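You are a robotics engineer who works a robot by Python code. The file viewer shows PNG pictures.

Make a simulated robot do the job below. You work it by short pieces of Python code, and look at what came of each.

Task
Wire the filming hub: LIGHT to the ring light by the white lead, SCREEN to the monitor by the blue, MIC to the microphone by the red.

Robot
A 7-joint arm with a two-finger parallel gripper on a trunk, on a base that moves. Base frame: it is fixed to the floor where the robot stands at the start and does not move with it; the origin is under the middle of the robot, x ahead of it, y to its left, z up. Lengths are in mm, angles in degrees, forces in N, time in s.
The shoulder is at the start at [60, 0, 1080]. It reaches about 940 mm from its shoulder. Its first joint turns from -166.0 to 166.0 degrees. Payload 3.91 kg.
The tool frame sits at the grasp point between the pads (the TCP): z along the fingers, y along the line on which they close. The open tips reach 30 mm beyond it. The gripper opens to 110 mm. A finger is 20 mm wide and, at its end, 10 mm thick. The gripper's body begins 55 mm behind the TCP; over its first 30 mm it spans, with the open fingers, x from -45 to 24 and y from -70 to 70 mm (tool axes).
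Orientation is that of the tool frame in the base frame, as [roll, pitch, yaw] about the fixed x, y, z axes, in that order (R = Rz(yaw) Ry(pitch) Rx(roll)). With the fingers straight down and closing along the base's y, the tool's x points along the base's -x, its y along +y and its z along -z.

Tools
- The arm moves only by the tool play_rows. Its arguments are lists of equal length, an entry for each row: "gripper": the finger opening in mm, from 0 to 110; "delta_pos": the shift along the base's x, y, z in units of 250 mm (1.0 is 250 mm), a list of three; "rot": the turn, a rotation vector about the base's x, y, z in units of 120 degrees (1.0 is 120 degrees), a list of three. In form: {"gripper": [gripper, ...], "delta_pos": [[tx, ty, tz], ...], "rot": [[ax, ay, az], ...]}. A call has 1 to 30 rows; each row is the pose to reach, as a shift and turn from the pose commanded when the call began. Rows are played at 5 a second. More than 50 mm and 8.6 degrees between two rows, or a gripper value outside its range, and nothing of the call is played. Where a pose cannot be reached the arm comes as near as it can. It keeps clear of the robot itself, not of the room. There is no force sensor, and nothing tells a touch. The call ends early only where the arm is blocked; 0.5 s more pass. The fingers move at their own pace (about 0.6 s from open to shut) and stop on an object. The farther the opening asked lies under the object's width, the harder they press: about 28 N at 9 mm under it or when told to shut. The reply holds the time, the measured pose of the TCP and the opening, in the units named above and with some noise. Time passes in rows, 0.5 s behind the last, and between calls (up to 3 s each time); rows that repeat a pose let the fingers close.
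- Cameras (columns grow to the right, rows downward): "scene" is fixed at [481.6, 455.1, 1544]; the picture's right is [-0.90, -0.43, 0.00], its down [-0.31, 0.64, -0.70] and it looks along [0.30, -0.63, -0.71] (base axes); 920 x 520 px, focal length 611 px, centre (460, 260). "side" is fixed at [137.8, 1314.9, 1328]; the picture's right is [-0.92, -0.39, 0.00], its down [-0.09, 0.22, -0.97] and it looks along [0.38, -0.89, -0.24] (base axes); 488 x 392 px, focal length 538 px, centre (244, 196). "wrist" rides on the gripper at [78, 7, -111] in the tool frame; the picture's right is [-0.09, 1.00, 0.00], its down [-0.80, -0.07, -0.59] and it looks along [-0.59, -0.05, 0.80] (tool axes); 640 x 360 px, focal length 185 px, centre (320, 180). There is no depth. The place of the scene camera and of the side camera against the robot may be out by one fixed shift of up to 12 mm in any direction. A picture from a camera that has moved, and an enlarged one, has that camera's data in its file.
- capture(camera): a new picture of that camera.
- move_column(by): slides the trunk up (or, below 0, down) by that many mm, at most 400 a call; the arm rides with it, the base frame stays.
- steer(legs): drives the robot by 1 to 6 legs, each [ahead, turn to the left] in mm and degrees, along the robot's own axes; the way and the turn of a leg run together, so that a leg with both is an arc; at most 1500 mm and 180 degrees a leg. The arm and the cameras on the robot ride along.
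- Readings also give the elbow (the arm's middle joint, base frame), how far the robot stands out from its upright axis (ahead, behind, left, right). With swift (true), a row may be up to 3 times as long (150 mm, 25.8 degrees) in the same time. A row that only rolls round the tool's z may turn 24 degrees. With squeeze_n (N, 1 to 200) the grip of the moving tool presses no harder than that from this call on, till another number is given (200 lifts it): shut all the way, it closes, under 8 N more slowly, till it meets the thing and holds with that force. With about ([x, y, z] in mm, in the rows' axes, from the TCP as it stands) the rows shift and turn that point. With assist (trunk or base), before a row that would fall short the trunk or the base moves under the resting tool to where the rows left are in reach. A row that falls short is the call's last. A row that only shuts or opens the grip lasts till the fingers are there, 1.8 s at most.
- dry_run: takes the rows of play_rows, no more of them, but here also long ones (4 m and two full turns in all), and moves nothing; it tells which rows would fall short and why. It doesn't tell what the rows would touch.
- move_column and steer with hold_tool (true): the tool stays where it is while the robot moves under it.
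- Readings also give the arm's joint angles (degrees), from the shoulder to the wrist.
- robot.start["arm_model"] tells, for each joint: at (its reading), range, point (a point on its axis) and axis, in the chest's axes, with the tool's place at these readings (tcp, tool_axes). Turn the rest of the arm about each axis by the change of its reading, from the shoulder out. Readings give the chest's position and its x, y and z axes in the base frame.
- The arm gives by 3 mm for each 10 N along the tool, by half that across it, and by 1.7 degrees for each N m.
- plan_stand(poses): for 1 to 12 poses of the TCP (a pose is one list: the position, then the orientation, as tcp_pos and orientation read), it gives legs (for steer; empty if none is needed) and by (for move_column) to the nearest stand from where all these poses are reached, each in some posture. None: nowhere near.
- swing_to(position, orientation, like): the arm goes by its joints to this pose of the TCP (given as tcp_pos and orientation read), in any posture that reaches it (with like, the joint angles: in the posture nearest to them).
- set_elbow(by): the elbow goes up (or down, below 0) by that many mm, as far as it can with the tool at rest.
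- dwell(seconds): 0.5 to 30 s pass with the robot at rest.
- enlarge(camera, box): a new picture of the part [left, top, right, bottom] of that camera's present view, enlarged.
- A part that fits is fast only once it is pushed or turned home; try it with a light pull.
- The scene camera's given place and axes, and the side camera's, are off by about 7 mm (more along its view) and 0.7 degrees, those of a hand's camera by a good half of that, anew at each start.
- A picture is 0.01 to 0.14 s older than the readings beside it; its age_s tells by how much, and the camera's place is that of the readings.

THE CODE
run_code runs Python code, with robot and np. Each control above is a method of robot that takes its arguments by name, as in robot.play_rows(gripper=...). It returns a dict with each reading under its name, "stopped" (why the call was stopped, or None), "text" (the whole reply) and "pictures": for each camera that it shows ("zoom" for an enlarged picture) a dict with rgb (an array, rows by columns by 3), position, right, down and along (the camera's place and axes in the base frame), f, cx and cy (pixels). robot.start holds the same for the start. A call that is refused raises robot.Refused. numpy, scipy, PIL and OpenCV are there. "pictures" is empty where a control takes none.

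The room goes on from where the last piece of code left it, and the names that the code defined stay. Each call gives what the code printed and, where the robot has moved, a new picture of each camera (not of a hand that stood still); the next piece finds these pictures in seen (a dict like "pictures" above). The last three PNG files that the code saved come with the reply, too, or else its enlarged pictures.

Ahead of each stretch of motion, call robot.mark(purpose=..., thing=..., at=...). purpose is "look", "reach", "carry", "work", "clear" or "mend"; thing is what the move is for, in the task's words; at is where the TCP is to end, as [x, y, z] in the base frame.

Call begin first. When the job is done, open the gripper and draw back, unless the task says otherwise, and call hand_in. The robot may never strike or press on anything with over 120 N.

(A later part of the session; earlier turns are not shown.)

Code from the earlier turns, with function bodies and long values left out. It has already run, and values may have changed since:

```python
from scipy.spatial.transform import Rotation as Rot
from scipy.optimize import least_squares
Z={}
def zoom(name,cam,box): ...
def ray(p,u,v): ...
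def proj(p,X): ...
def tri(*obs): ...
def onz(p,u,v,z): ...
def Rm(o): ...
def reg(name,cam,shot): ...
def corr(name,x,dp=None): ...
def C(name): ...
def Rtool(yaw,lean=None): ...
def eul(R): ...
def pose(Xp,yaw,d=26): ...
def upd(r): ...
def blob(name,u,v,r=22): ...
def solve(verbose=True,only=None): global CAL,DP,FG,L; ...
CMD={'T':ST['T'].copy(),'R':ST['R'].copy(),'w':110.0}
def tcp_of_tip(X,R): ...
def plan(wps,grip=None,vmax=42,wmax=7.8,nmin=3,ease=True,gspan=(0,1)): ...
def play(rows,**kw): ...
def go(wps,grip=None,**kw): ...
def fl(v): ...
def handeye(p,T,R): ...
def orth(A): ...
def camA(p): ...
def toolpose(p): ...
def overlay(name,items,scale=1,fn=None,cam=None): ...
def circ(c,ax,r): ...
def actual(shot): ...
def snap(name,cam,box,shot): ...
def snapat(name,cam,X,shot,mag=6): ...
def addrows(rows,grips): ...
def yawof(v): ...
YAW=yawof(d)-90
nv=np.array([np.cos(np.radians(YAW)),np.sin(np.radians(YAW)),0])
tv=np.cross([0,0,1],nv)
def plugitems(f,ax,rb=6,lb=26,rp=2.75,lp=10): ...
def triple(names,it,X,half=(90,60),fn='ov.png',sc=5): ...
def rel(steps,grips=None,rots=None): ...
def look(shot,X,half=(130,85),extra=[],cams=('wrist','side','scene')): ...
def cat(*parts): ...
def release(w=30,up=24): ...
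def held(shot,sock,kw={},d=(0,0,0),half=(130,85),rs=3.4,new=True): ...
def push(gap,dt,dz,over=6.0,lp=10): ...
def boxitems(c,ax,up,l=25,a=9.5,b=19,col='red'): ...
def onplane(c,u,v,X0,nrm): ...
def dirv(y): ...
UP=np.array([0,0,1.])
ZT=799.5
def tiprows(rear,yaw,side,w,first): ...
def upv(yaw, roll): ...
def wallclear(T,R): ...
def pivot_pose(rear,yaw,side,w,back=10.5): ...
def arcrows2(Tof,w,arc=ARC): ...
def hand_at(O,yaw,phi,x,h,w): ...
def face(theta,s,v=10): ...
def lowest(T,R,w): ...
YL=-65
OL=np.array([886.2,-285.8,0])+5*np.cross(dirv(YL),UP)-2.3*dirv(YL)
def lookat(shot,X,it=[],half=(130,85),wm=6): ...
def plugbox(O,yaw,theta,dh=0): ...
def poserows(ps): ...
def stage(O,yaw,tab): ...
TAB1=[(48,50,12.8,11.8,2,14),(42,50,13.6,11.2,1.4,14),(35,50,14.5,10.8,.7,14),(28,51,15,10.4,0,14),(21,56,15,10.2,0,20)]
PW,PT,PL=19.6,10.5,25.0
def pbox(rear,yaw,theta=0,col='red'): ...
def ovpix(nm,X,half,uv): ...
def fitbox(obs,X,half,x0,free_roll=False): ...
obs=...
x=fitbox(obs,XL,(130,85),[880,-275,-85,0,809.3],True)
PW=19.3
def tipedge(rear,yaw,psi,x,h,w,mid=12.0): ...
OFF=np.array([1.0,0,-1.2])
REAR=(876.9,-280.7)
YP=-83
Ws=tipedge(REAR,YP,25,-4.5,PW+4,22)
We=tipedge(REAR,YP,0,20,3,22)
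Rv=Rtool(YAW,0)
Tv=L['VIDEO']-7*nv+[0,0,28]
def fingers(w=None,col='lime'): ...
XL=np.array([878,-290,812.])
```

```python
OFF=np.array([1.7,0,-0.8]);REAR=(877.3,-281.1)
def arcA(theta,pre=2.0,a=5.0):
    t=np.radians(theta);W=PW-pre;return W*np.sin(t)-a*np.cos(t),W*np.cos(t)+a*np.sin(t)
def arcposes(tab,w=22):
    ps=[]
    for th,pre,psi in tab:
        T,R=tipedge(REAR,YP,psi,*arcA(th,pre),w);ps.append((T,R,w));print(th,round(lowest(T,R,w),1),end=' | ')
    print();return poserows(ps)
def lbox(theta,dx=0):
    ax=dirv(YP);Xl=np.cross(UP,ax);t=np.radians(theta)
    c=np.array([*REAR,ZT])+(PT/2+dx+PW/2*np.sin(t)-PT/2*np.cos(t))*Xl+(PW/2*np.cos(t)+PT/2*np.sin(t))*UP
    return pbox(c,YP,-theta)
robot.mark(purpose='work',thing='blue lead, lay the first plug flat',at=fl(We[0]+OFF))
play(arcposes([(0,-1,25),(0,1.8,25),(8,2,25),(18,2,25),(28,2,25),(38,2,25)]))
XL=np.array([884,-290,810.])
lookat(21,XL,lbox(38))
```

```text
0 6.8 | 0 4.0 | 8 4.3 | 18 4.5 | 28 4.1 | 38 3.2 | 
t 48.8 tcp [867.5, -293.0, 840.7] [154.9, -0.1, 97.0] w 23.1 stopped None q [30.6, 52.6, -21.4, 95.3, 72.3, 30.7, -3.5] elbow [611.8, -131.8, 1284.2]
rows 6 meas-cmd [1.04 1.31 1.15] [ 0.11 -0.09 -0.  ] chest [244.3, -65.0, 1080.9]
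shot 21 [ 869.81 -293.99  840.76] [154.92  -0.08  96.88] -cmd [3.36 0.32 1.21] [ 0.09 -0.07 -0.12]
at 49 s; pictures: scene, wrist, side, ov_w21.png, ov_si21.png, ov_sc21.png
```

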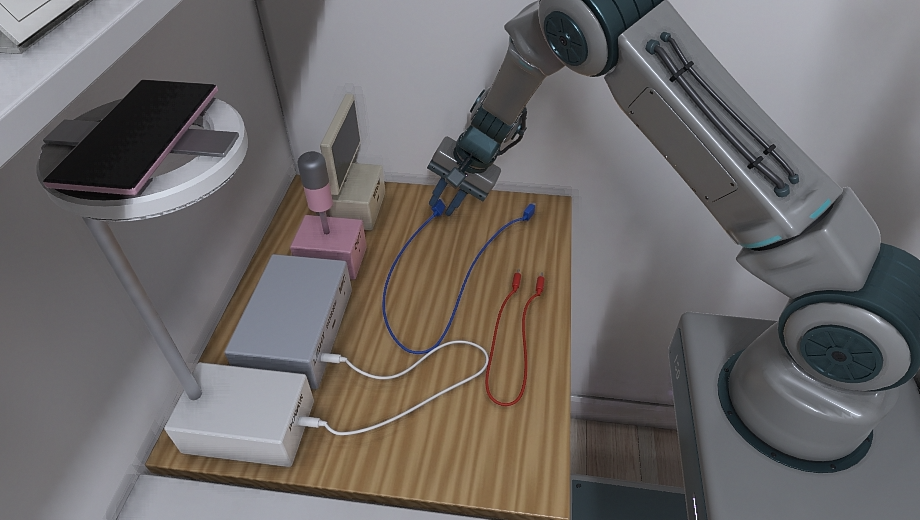

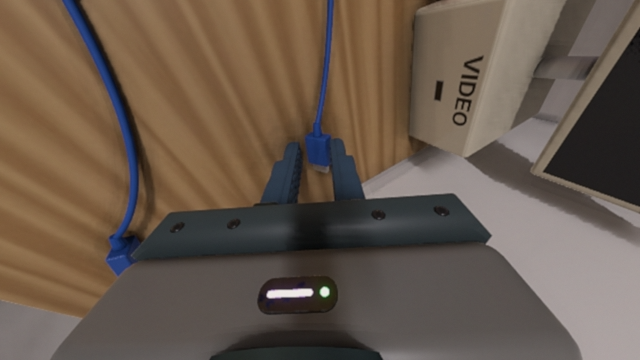

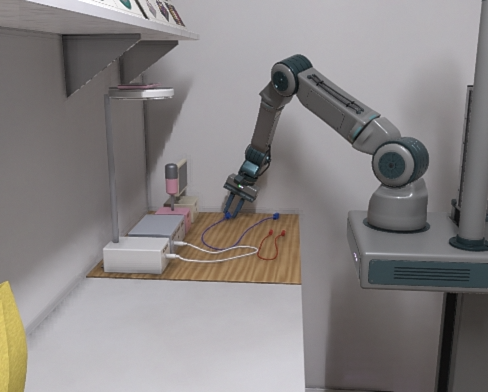

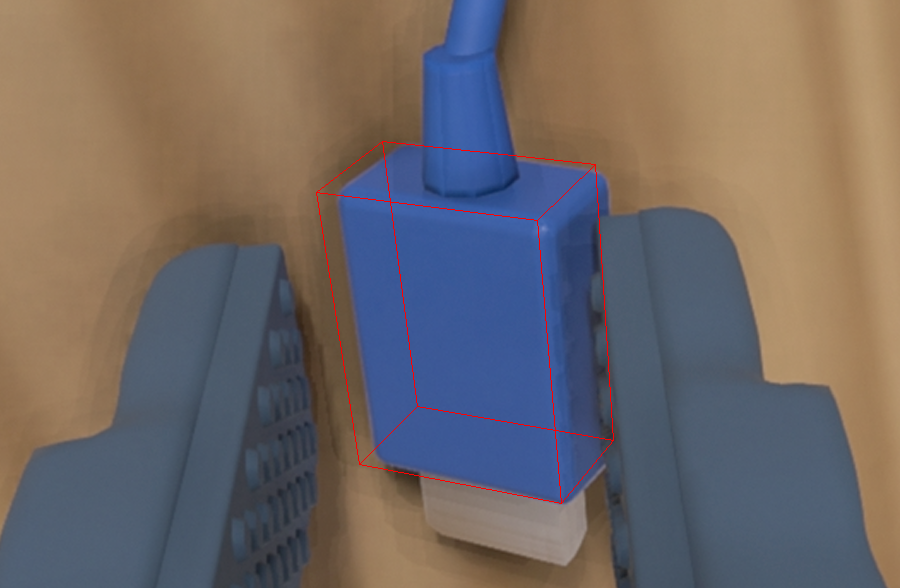

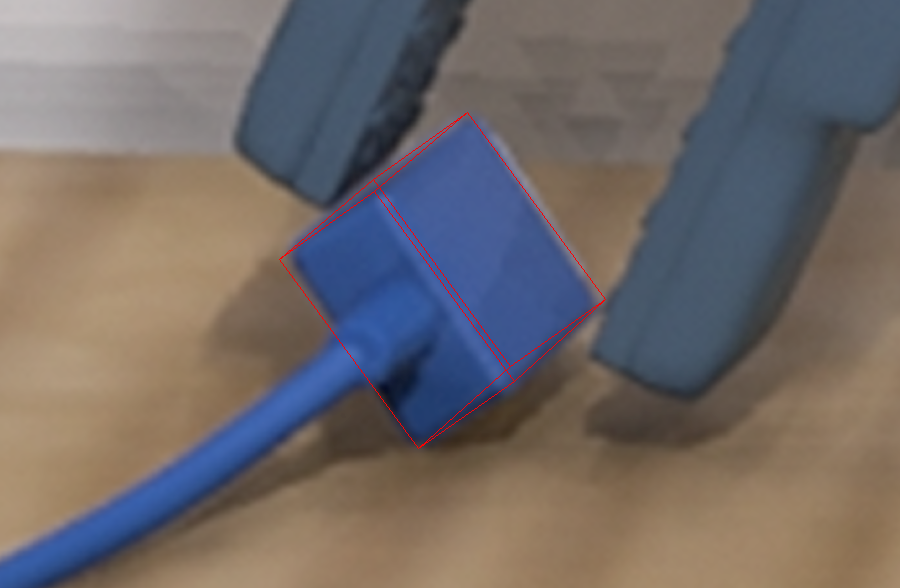

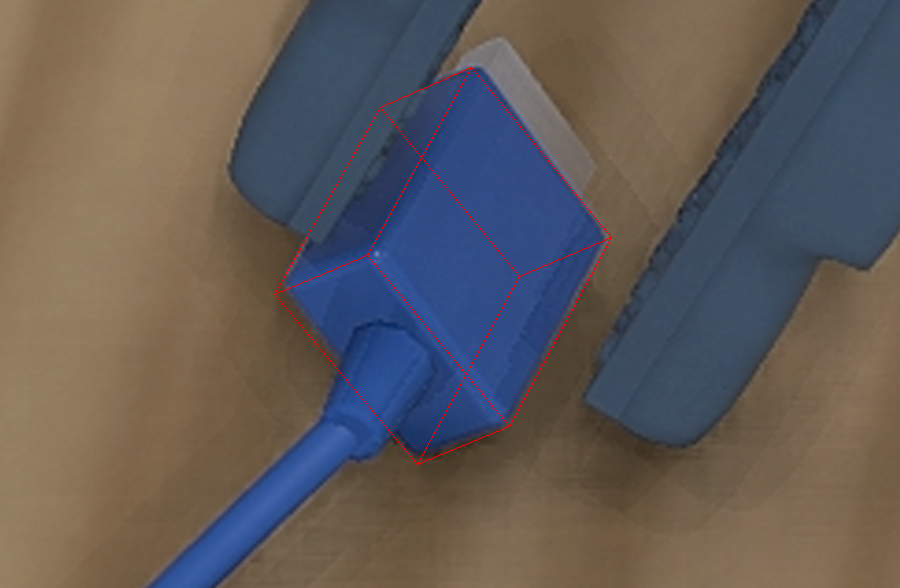

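```python
play(arcposes([(45,2.3,25),(51,2.6,24),(56,2.8,23)]))
lookat(22,XL+[3,0,-2],lbox(56))
```

```text
45 2.0 | 51 1.4 | 56 0.9 | 
t 50.0 tcp [871.6, -293.2, 835.9] [157.0, -0.2, 96.9] w 22.8 stopped None q [28.8, 54.2, -23.6, 93.1, 68.9, 32.4, 1.5] elbow [621.2, -124.4, 1275.8]
rows 3 meas-cmd [ 0.21  0.51 -1.09] [ 0.2   0.02 -0.1 ] chest [244.4, -65.2, 1080.9]
shot 22 [ 873.81 -293.78  836.  ] [156.87  -0.18  96.84] -cmd [ 2.42 -0.07 -0.99] [ 0.19 -0.11 -0.16]
at 50 s; pictures: scene, wrist, side, ov_w22.png, ov_si22.png, ov_sc22.png
```

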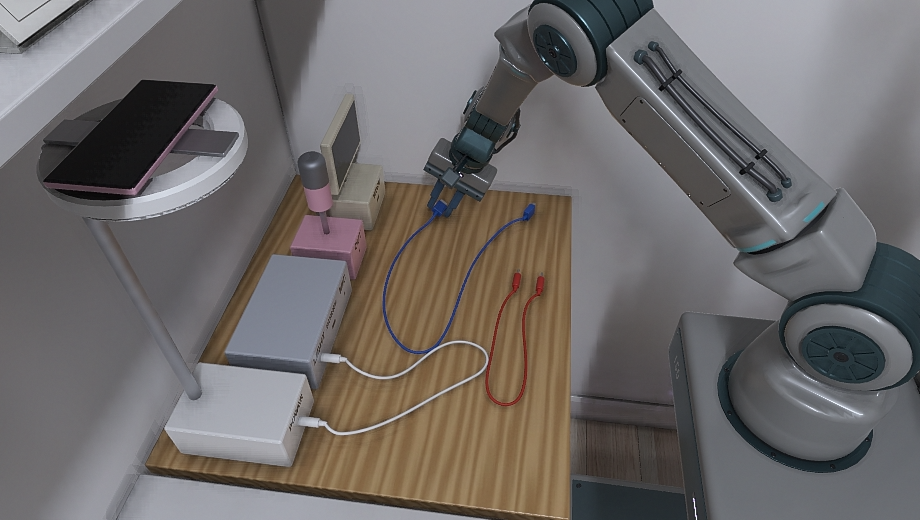

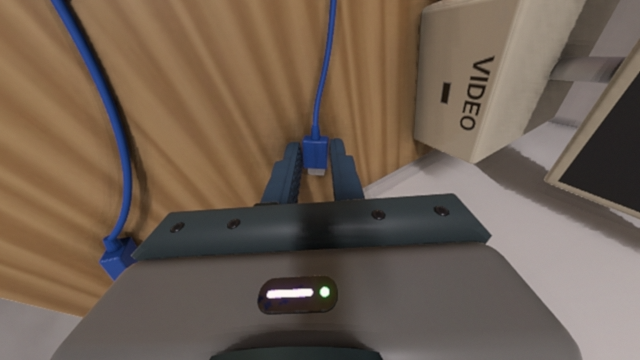

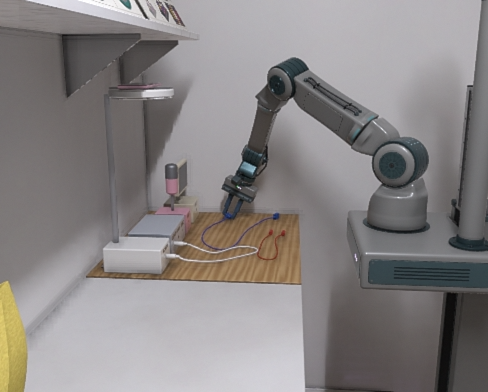

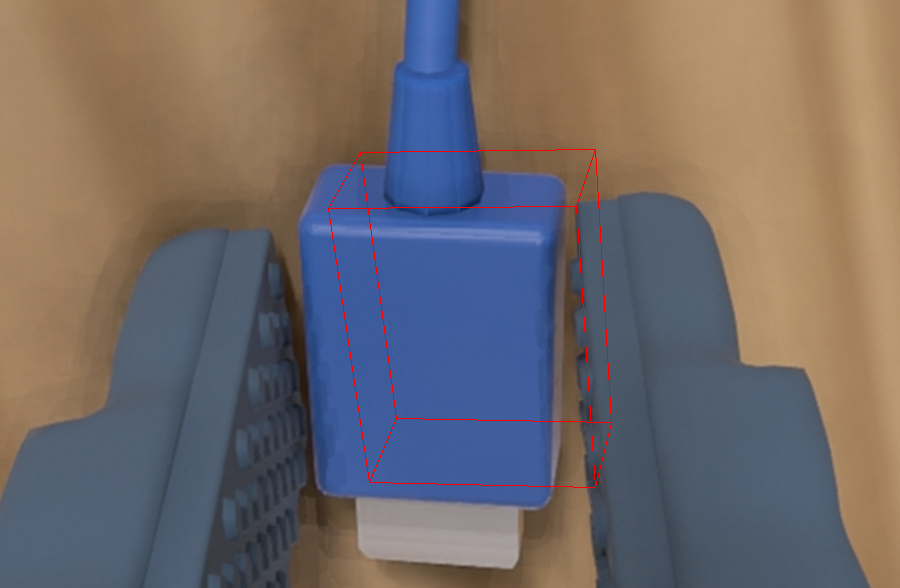

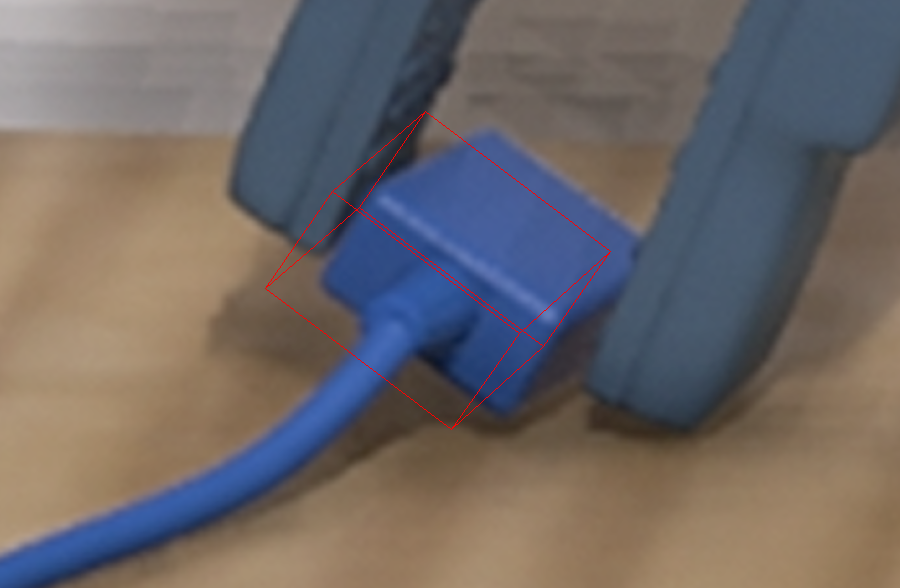

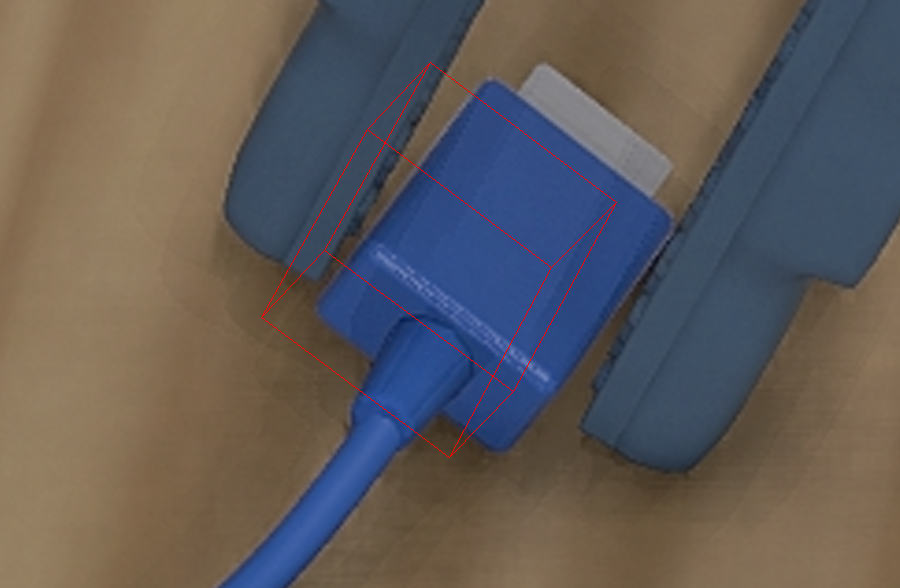

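```python
robot.mark(purpose='reach',thing='blue lead, first plug',at=fl(CMD['T']+OFF))
play(rel([(0,0,0)],grips=[0]))
lookat(23,XL+[3,0,-2],[])
```

```text
t 50.5 tcp [871.6, -293.1, 835.9] [157.0, -0.4, 96.8] w 19.1 stopped None q [28.8, 54.2, -23.6, 93.0, 68.9, 32.5, 1.6] elbow [621.2, -124.4, 1275.8]
rows 1 meas-cmd [ 0.21  0.61 -1.09] [ 0.4   0.05 -0.2 ] chest [244.4, -65.2, 1080.9]
shot 23 [ 873.85 -293.82  836.03] [156.88  -0.22  96.81] -cmd [ 2.46 -0.11 -0.96] [ 0.23 -0.09 -0.19]
at 51 s; pictures: scene, wrist, side, ov_w23.png, ov_si23.png, ov_sc23.png
```

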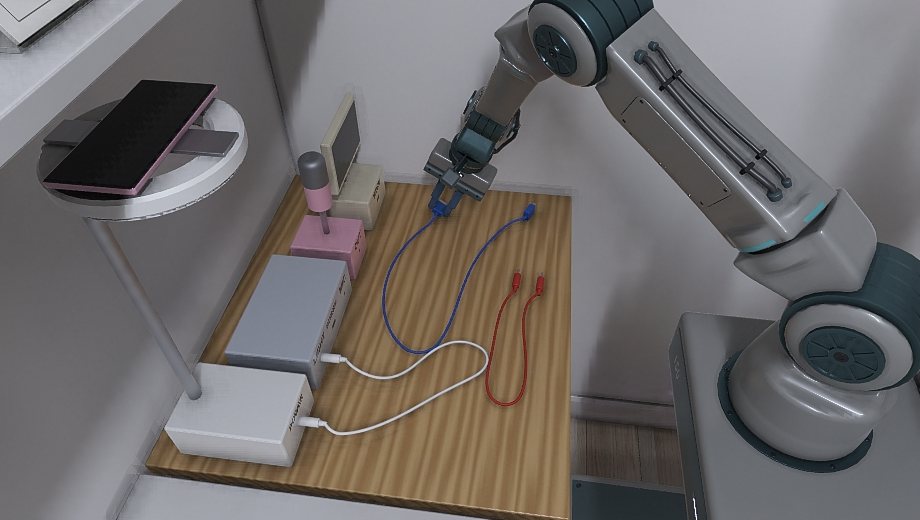

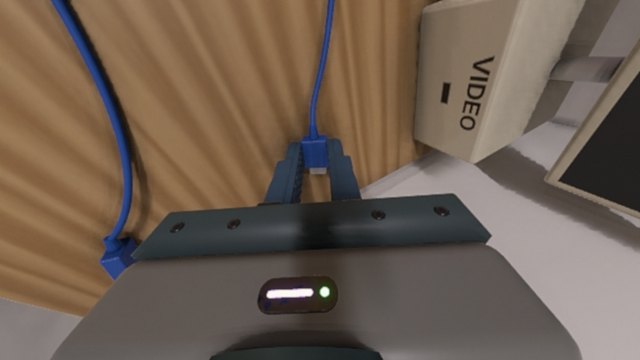

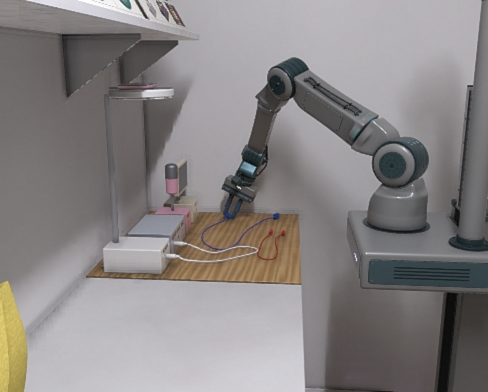

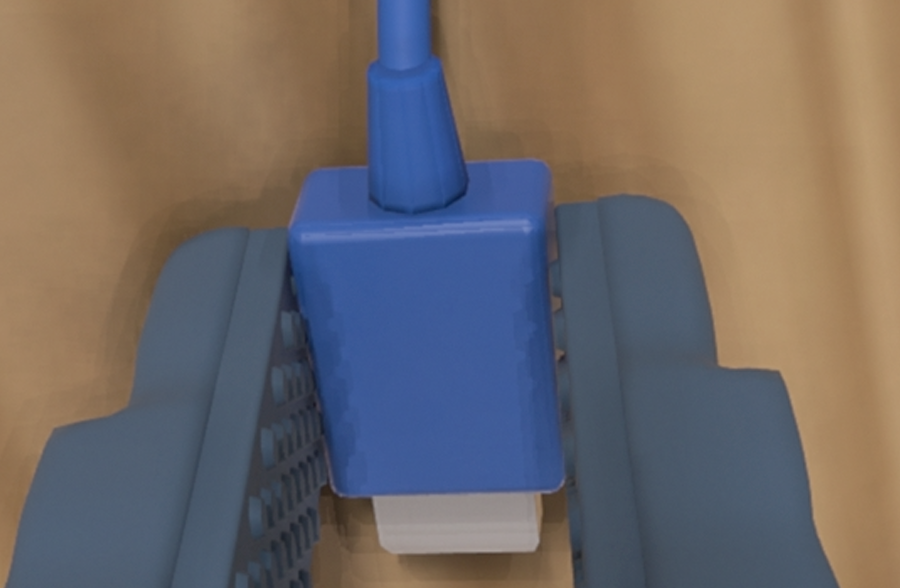

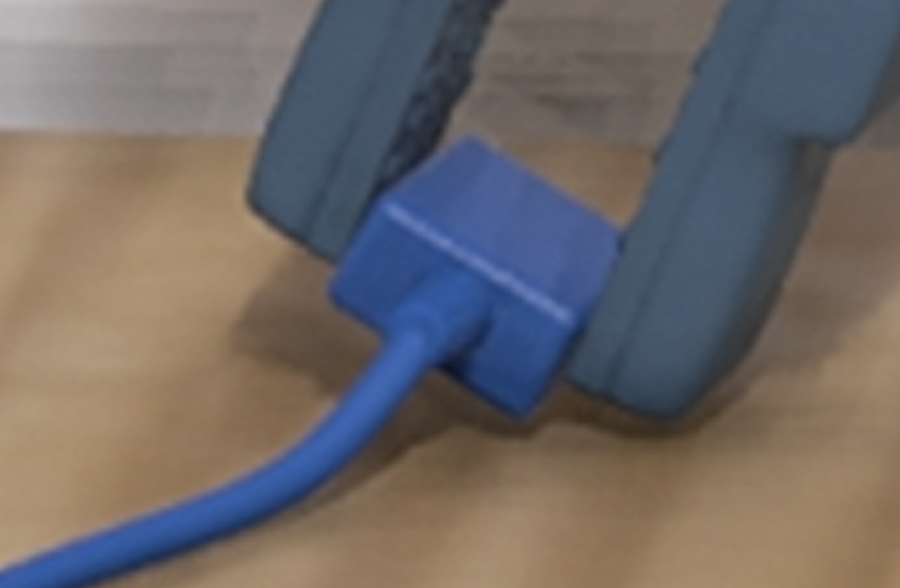

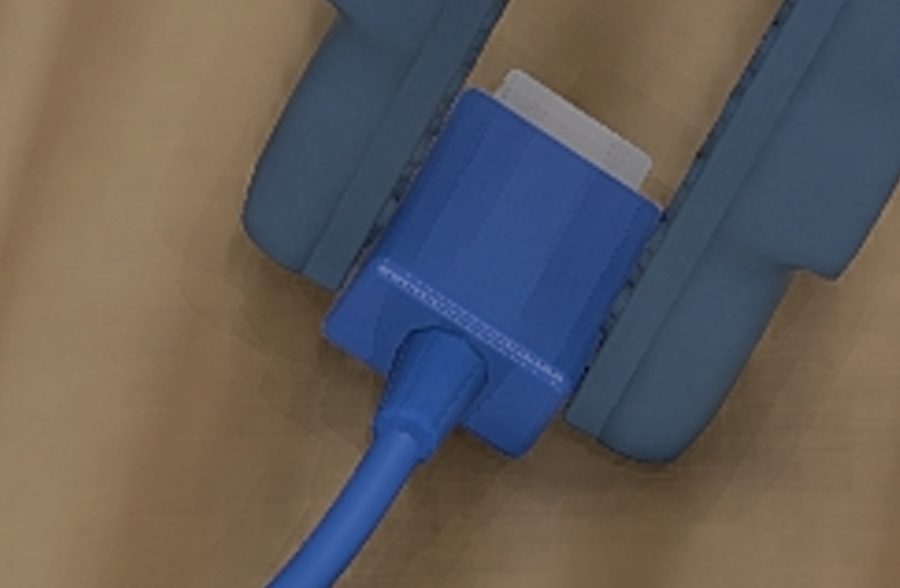

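```python
def fitflat(obs,X,half,R0_,c0,shot,dims=None):
    """obs: (pic,(front 0/1,left +-1,top +-1),overlay px). Returns rear centre and axes (forward,left,up)"""
    def res(x):
        R=Rot.from_rotvec(np.radians(x[3:6])).as_matrix()@R0_;r=[]
        for nm,(f,l,t),uv in obs:
            p=x[:3]+R@np.array([.35+f*(x[9]-.7),l*(x[10]/2-.35),t*(x[11]/2-.35)])+(x[6:9] if nm[0]=='w' else 0);cc=C(nm)
            r+=list((proj(cc,p)-ovpix(nm,X,half,uv))*np.linalg.norm(p-cc['position'])/cc['f']/(0.35 if nm[:2]=='si' else 0.2))
        return r+list(x[6:9]/1.0)+list((x[9:]-[PL,PW,PT])/.3)
    s=least_squares(res,np.r_[c0,np.zeros(6),PL,PW,PT]);x=s.x;R=Rot.from_rotvec(np.radians(x[3:6])).as_matrix()@R0_
    print('fit',x,'maxres',np.abs(s.fun).max(),'sd',np.sqrt(np.diag(np.linalg.inv(s.jac.T@s.jac)))[:6])
    T,Rt=actual(shot);T=T-x[6:9]
    return x[:3],R,T,Rt
obs=[('w23',(0,-1,1),(293,235)),('w23',(0,1,1),(534,226)),('w23',(1,-1,1),(335,494)),('w23',(1,1,1),(561,490)),('w23',(0,-1,-1),(308,170)),('w23',(0,1,-1),(547,161)),
     ('si23',(0,1,1),(386,203)),('si23',(0,-1,1),(572,319)),('si23',(0,1,-1),(331,292)),('si23',(0,-1,-1),(523,415)),('si23',(1,1,1),(470,137)),
     ('sc23',(0,1,1),(378,262)),('sc23',(0,-1,1),(568,381)),('sc23',(0,1,-1),(323,330)),('sc23',(0,-1,-1),(518,458)),('sc23',(1,1,1),(470,88)),('sc23',(1,-1,1),(663,208))]
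Rflat=lambda R:R@np.array([[-1,0,0],[0,1,0],[0,0,-1.]])
c,Rp,T,Rt=fitflat(obs,XL+[3,0,-2],(130,85),Rflat(CMD['R']),[884,-281,809],23)
print('rel roll,pitch,yaw',Rot.from_matrix(Rflat(Rt).T@Rp).as_euler('xyz',degrees=True),'rear in tool',Rt.T@(c-T),'front',Rt.T@(c+25*Rp[:,0]-T))
def fbox(front,Rp,col='red'):
    return boxitems(front,Rp[:,0],Rp[:,2],l=PL,a=PW,b=PT,col=col)+boxitems(front+9.5*Rp[:,0],Rp[:,0],Rp[:,2],l=9.5,a=14,b=4.5,col='lime')
triple(['w23','si23','sc23'],fbox(c+25*Rp[:,0],Rp),XL+[3,0,-2],half=(130,85))
```

```text
fit [ 882.54 -280.58  809.91    4.22   -4.81    1.4     0.66    0.65    0.83   25.19   19.37   10.46] maxres 1.3166095405553264 sd [0.17 0.29 0.25 0.57 0.51 0.34]
rel roll,pitch,yaw [5.17 3.74 0.31] rear in tool [12.58  0.1  27.6 ] front [-12.36   0.24  29.23]
at 51 s; pictures: ov_w23.png, ov_si23.png, ov_sc23.png
```

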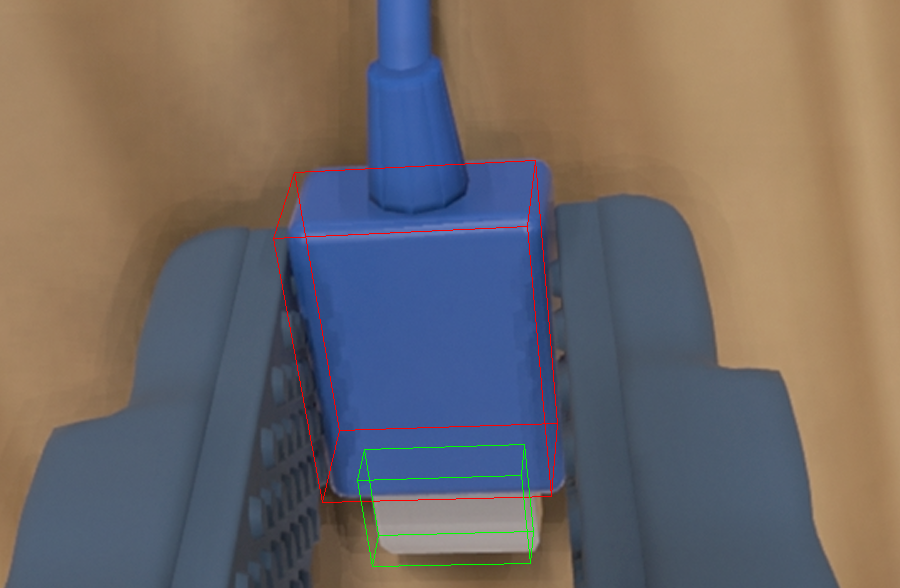

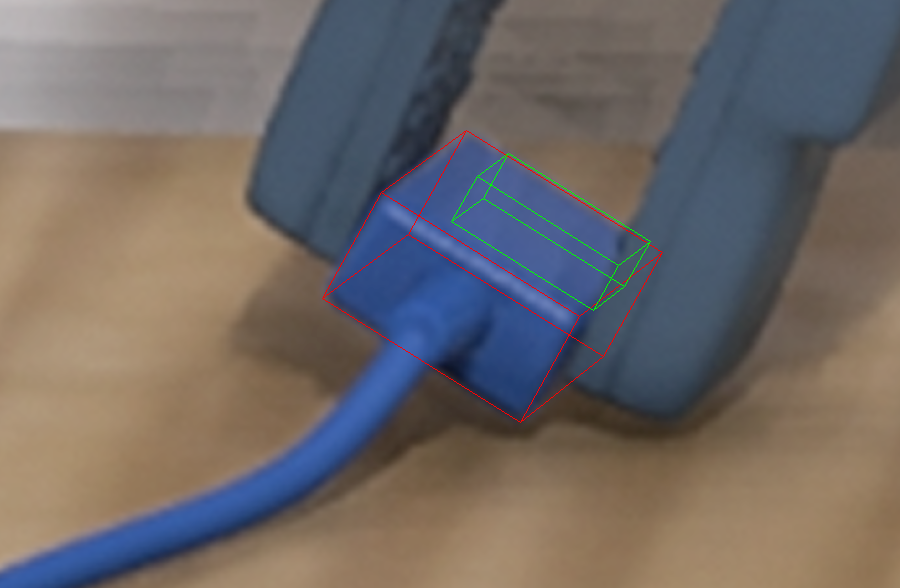

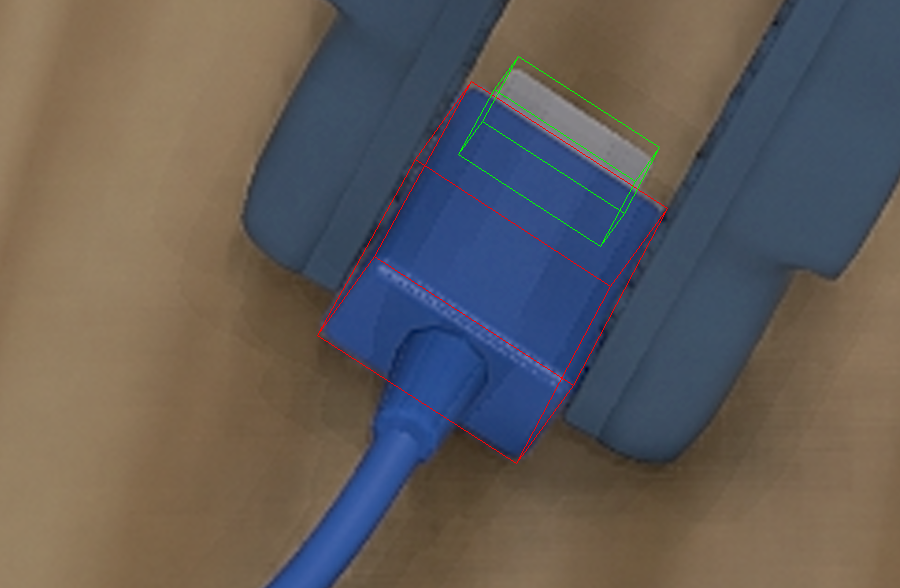

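```python
Z['wfull']=seen['wrist'];reg('wfull','wrist',23);Z['sfull']=seen['scene'];reg('sfull','scene',23)
X,e=tri((C('wfull'),546,181),(C('sfull'),361,143));print('screen lower far corner n,t,z',X@nv,X@tv,X[2],e,'face',L['VIDEO']@nv,'t',L['VIDEO']@tv)
Rp_t=Rt.T@Rp;front_t=Rt.T@(c+25*Rp[:,0]-T)
Rsock=np.array([nv,tv,UP]).T
def inspose(sock,gap):
    R=Rsock@Rp_t.T;return L[sock]-gap*nv-R@front_t-OFF,R
OFF=np.array([1.5,-0.5,-1.2])
sock='VIDEO';Wp=inspose(sock,15);Wi=inspose(sock,0)
print('box n',max((Wi[0]+Wi[1]@np.array([-45,y,z]))@nv for y in(-22,22) for z in (-68,-110)),'wall',wallclear(Wi[0]+OFF,Wi[1]))
def nt(n,t,z): return n*nv+t*tv+z*UP
Rz=lambda a:Rot.from_euler('z',a,degrees=True).as_matrix()
w1=(CMD['T']+[3,5,20],Rot.from_rotvec(dirv(YP)*np.radians(-6)).as_matrix()@Rz(3)@CMD['R'])
w2=(nt(765,-522,872),Rz(-50)@Rot.from_rotvec(nv*np.radians(8)).as_matrix()@Wp[1])
w3=(Wp[0]-28*nv+4*tv+[0,0,4],Rz(-9)@Wp[1])
rows=plan([w1,w2,w3,Wp],vmax=28)
def rowposes(rows): return [(CMD['T']+np.array(d)*250+OFF,Rot.from_rotvec(np.radians(np.array(r_)*120)).as_matrix()@CMD['R']) for d,r_ in zip(rows['delta_pos'],rows['rot'])]
print([round(wallclear(*p)) for p in rowposes(rows)]);print(robot.dry_run(**rows)['text'])
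print(robot.dry_run(**poserows([(*Wp,0),(Wi[0]+8*nv,Wi[1],0)]))['text'])
```

```text
screen lower far corner n,t,z 901.9854055752884 -614.1119225795123 896.2781612663555 [0.6, 0.6] face 860.4878006051014 t -541.6060370963661
box n 885.5629696643925 wall 24.70912075055822
[37, 39, 44, 47, 49, 52, 51, 47, 42, 38, 34, 31, 29, 27, 26, 25, 25]
every row is in reach
every row is in reach
at 51 s; pictures: scene, wrist, side
```

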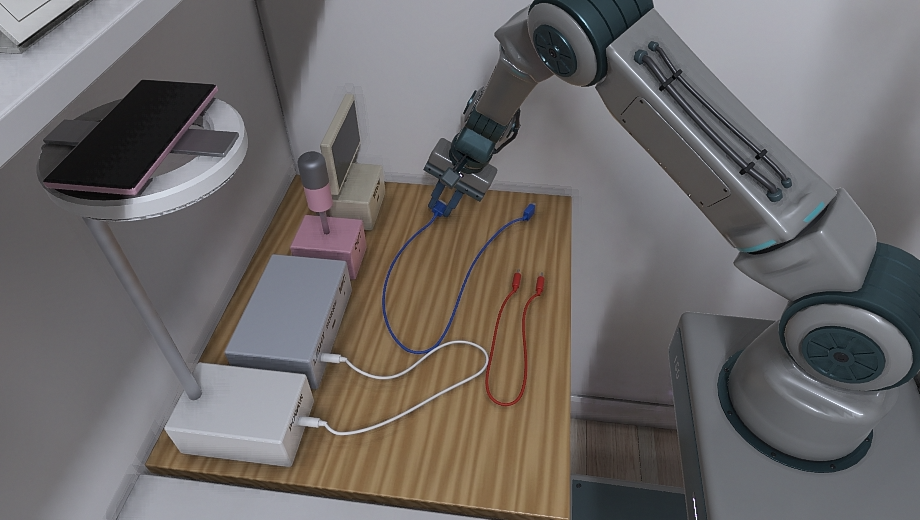

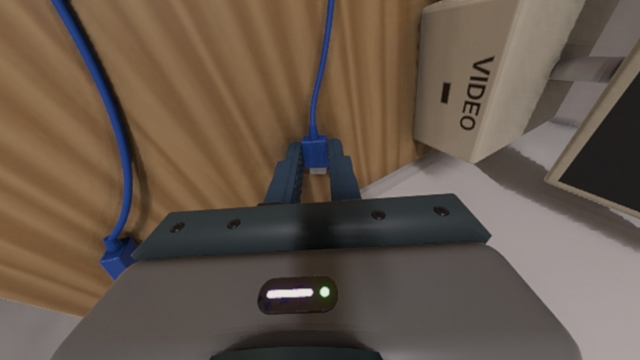

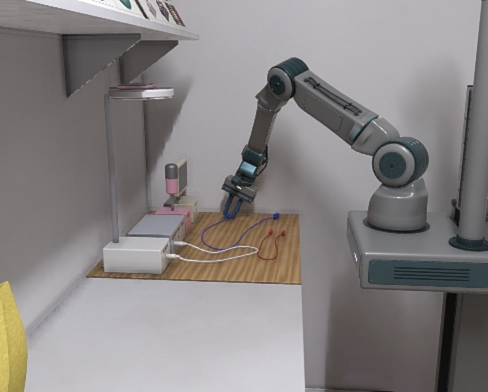

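```python
robot.mark(purpose='carry',thing='blue lead, first plug to the monitor',at=fl(Wi[0]+OFF))
play(rows)
def slot(sock,col='cyan'):
    return [([L[sock]+tv*a+UP*b for a,b in((7.7,2.85),(7.7,-2.85),(-7.7,-2.85),(-7.7,2.85),(7.7,2.85))],col)]
def heldflat(shot,sock,d=(0,0,0),new=True):
    X=L[sock]-14*nv
    if new: snapat(f'w{shot}','wrist',X,shot,5);snapat(f'si{shot}','side',X,shot,8);snapat(f'sc{shot}','scene',X,shot)
    T,R=actual(shot);f=T+R@front_t+d[0]*nv+d[1]*tv+[0,0,d[2]]
    print('rel n,t,z',np.array([(f-L[sock])@nv,(f-L[sock])@tv,(f-L[sock])[2]]),'rpy',Rot.from_matrix(Rsock.T@R@Rp_t).as_euler('xyz',degrees=True))
    triple([f'w{shot}',f'si{shot}',f'sc{shot}'],fbox(f,R@Rp_t)+slot(sock),L[sock]-20*nv,half=(130,85))
heldflat(24,sock)
```

```text
t 54.4 tcp [956.0, -256.4, 857.7] [-174.7, 4.0, -162.2] w 19.1 stopped None q [23.9, 64.1, -22.4, 61.6, 22.9, 51.8, -46.7] elbow [655.2, -100.2, 1213.5]
rows 17 meas-cmd [ 0.51 -0.18 -2.18] [-0.05 -0.28 -0.2 ] chest [244.5, -65.1, 1081.1]
shot 24 [ 957.48 -255.69  857.73] [-174.77    4.04 -162.09] -cmd [ 1.99  0.52 -2.15] [ 0.03 -0.3  -0.08]
rel n,t,z [-14.08   0.77  -0.87] rpy [-0.06 -0.29 -0.08]
at 54 s; pictures: scene, wrist, side, ov_w24.png, ov_si24.png, ov_sc24.png
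```

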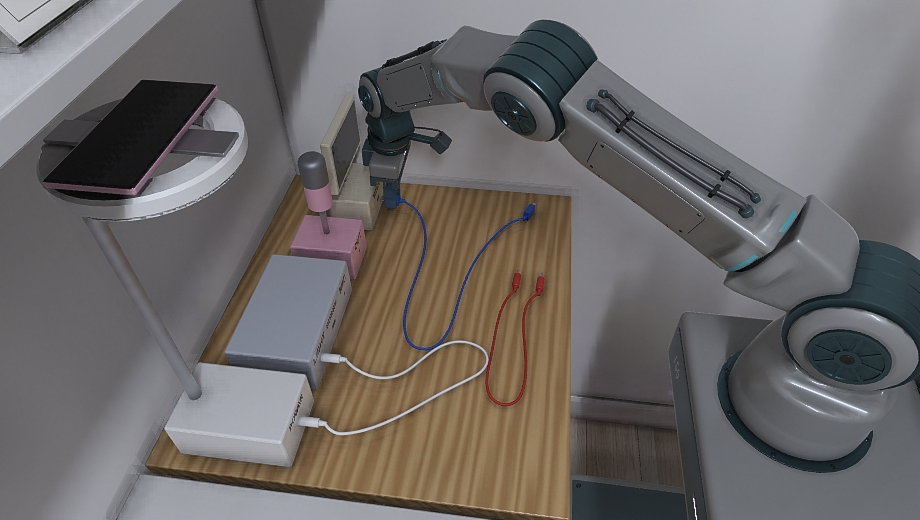

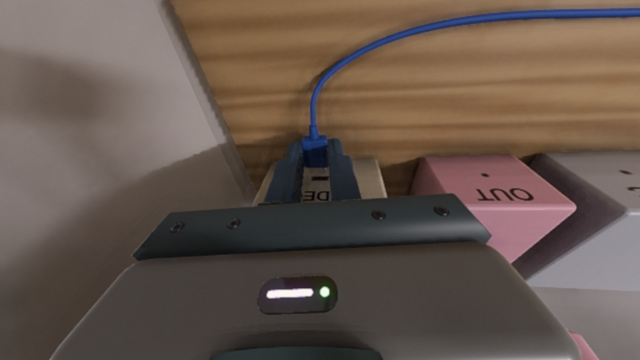

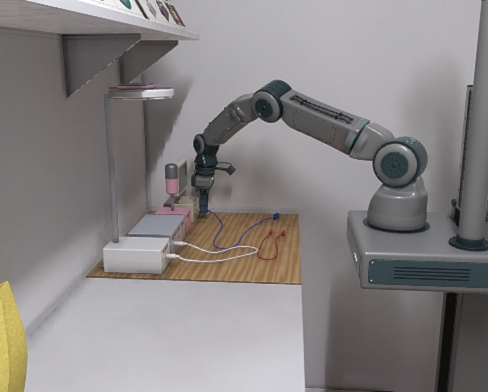

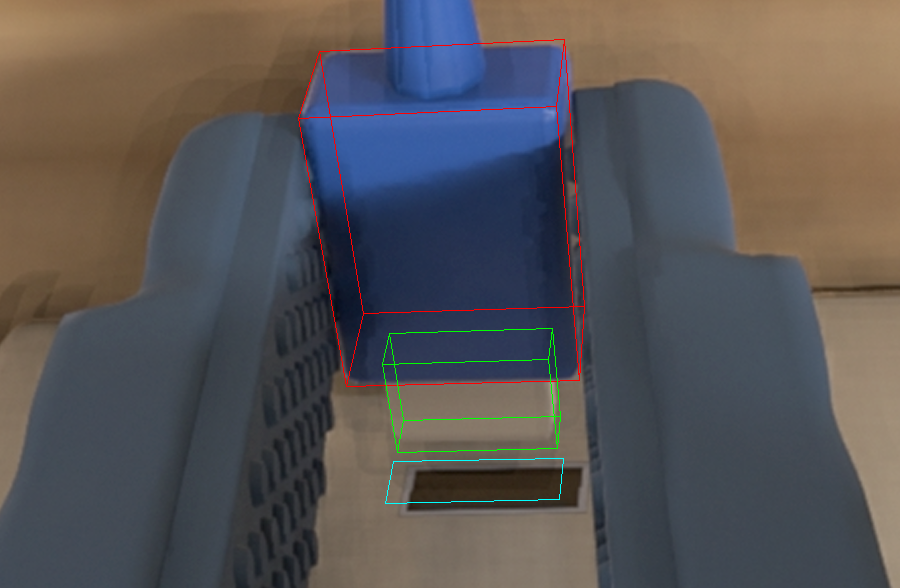

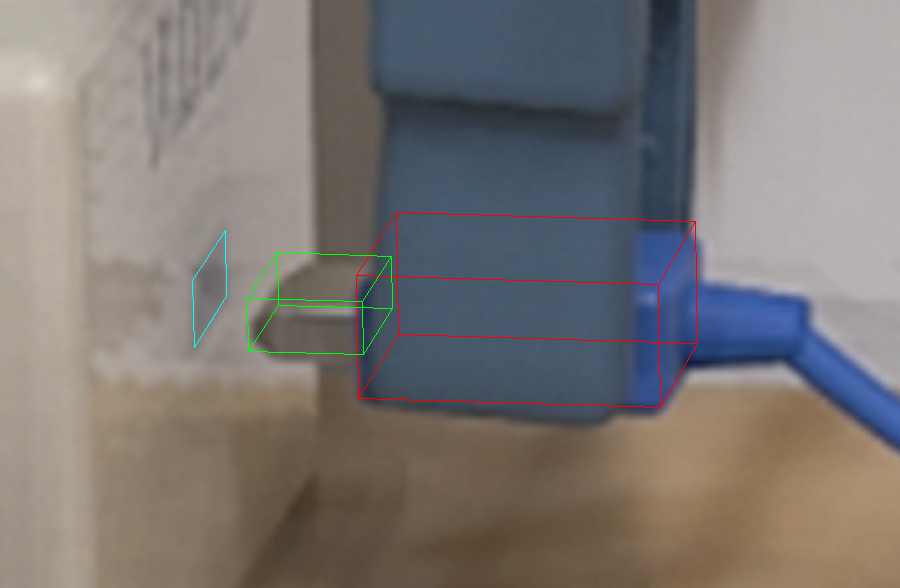

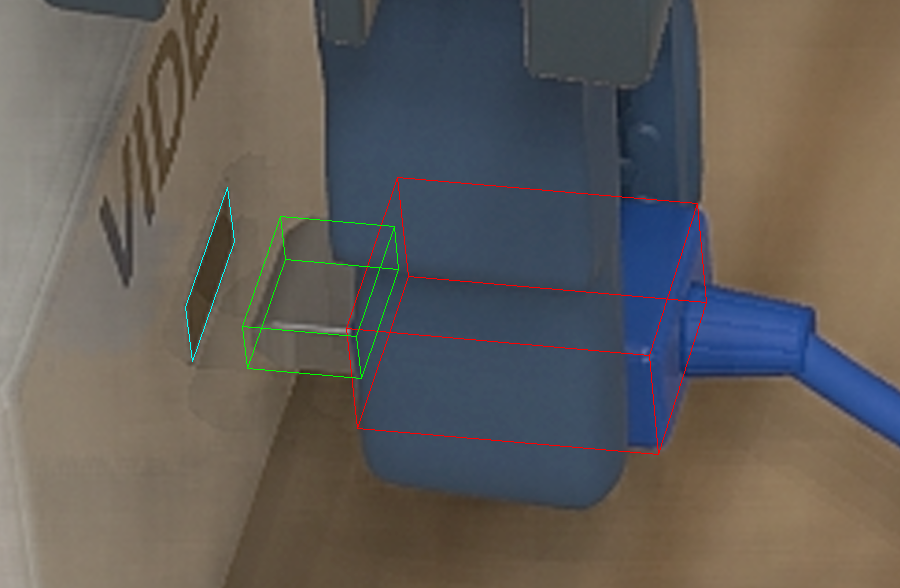

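```python
robot.mark(purpose='work',thing='blue lead, first plug into the monitor',at=fl(Wi[0]+OFF))
push(14.5,1.0,2.2,over=6,lp=9.5)
look(25,L[sock]-8*nv,extra=fbox(L[sock],Rsock)[:6])
```

```text
t 56.3 tcp [969.2, -250.1, 860.6] [-174.9, 2.9, -162.3] w 19.0 stopped None q [23.6, 66.7, -22.9, 55.4, 22.0, 56.2, -44.0] elbow [661.4, -100.5, 1201.1]
rows 7 meas-cmd [-5.48 -1.15 -1.48] [-0.2   0.83 -0.28] chest [241.7, -65.4, 1080.8]
shot 25 [ 969.24 -252.04  860.88] [-174.89    3.01 -162.28] -cmd [-5.44 -3.1  -1.2 ] [-0.17  0.72 -0.27]
at 56 s; pictures: scene, wrist, side, ov_w25.png, ov_si25.png, ov_sc25.png
```

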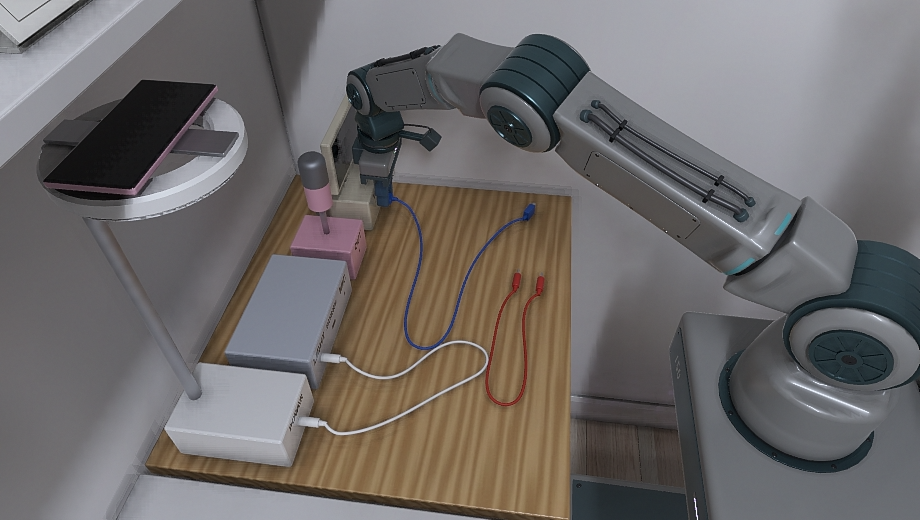

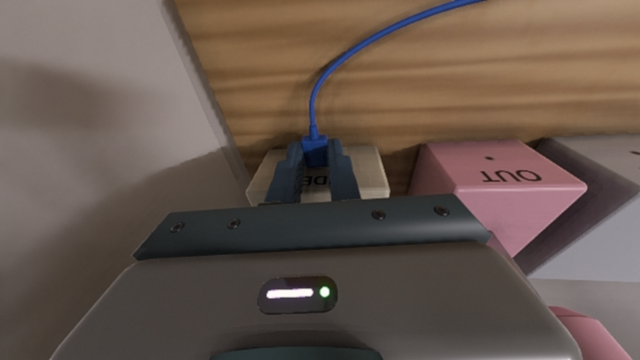

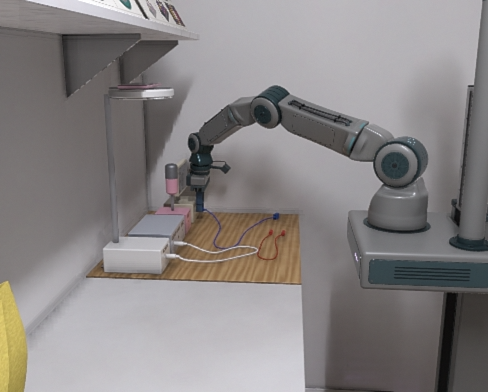

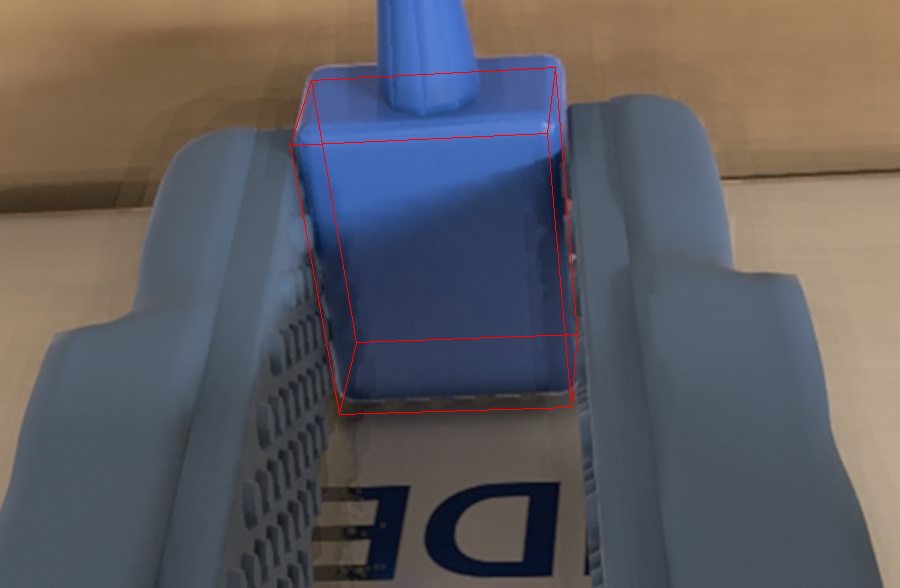

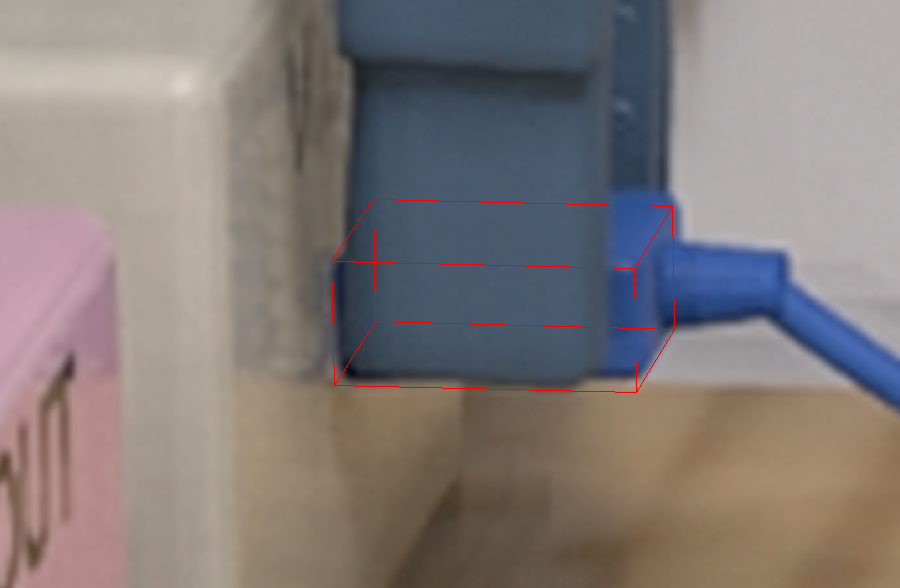

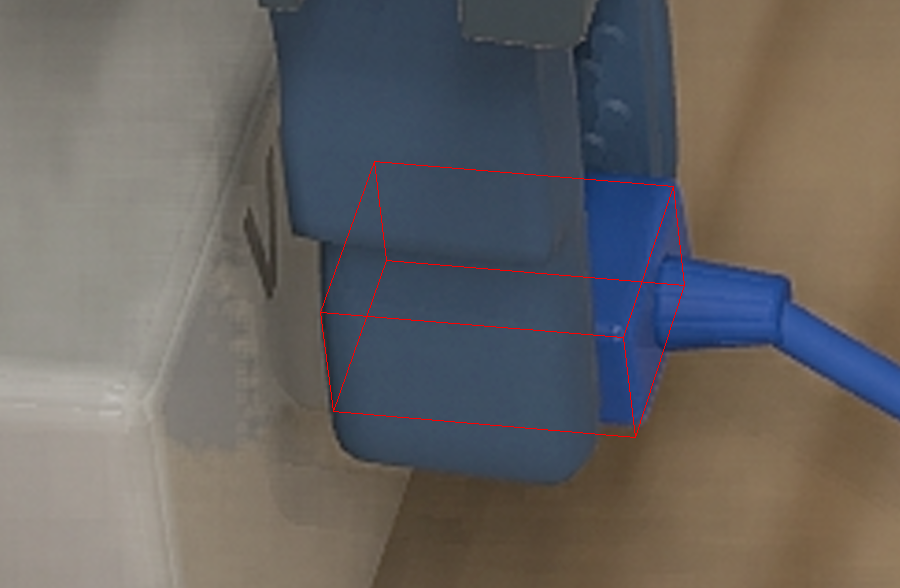

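```python
play(rel([(1.2,0,-.5),(2,0,-.5),(-1.5,0,-.5),(-5,0,-.5),(-7.5,0,-.5)]))
look(26,L[sock]-8*nv,extra=fbox(L[sock],Rsock)[:6],cams=('side','scene'))
XB=np.array([733,-352,810.])
snapat('sc26b','scene',XB,26);snapat('si26b','side',XB,26,8)
REAR=(734.0,-340.3);YP=-94.5
triple(['si26b','sc26b'],pbox([*REAR,ZT+PW/2],YP),XB,half=(130,85))
```

```text
t 57.6 tcp [968.8, -250.1, 860.3] [-174.7, 4.0, -162.2] w 19.0 stopped None q [23.7, 65.6, -22.5, 57.6, 22.4, 54.0, -44.8] elbow [659.3, -98.3, 1207.3]
rows 5 meas-cmd [ 1.26  1.16 -1.28] [-0.05 -0.28 -0.2 ] chest [242.9, -65.4, 1081.5]
shot 26 [ 970.06 -251.72  861.16] [-174.6     4.02 -162.15] -cmd [ 2.51 -0.46 -0.42] [-0.14 -0.33 -0.15]
at 58 s; pictures: scene, wrist, side, ov_sc26.png, ov_si26b.png, ov_sc26b.png
```

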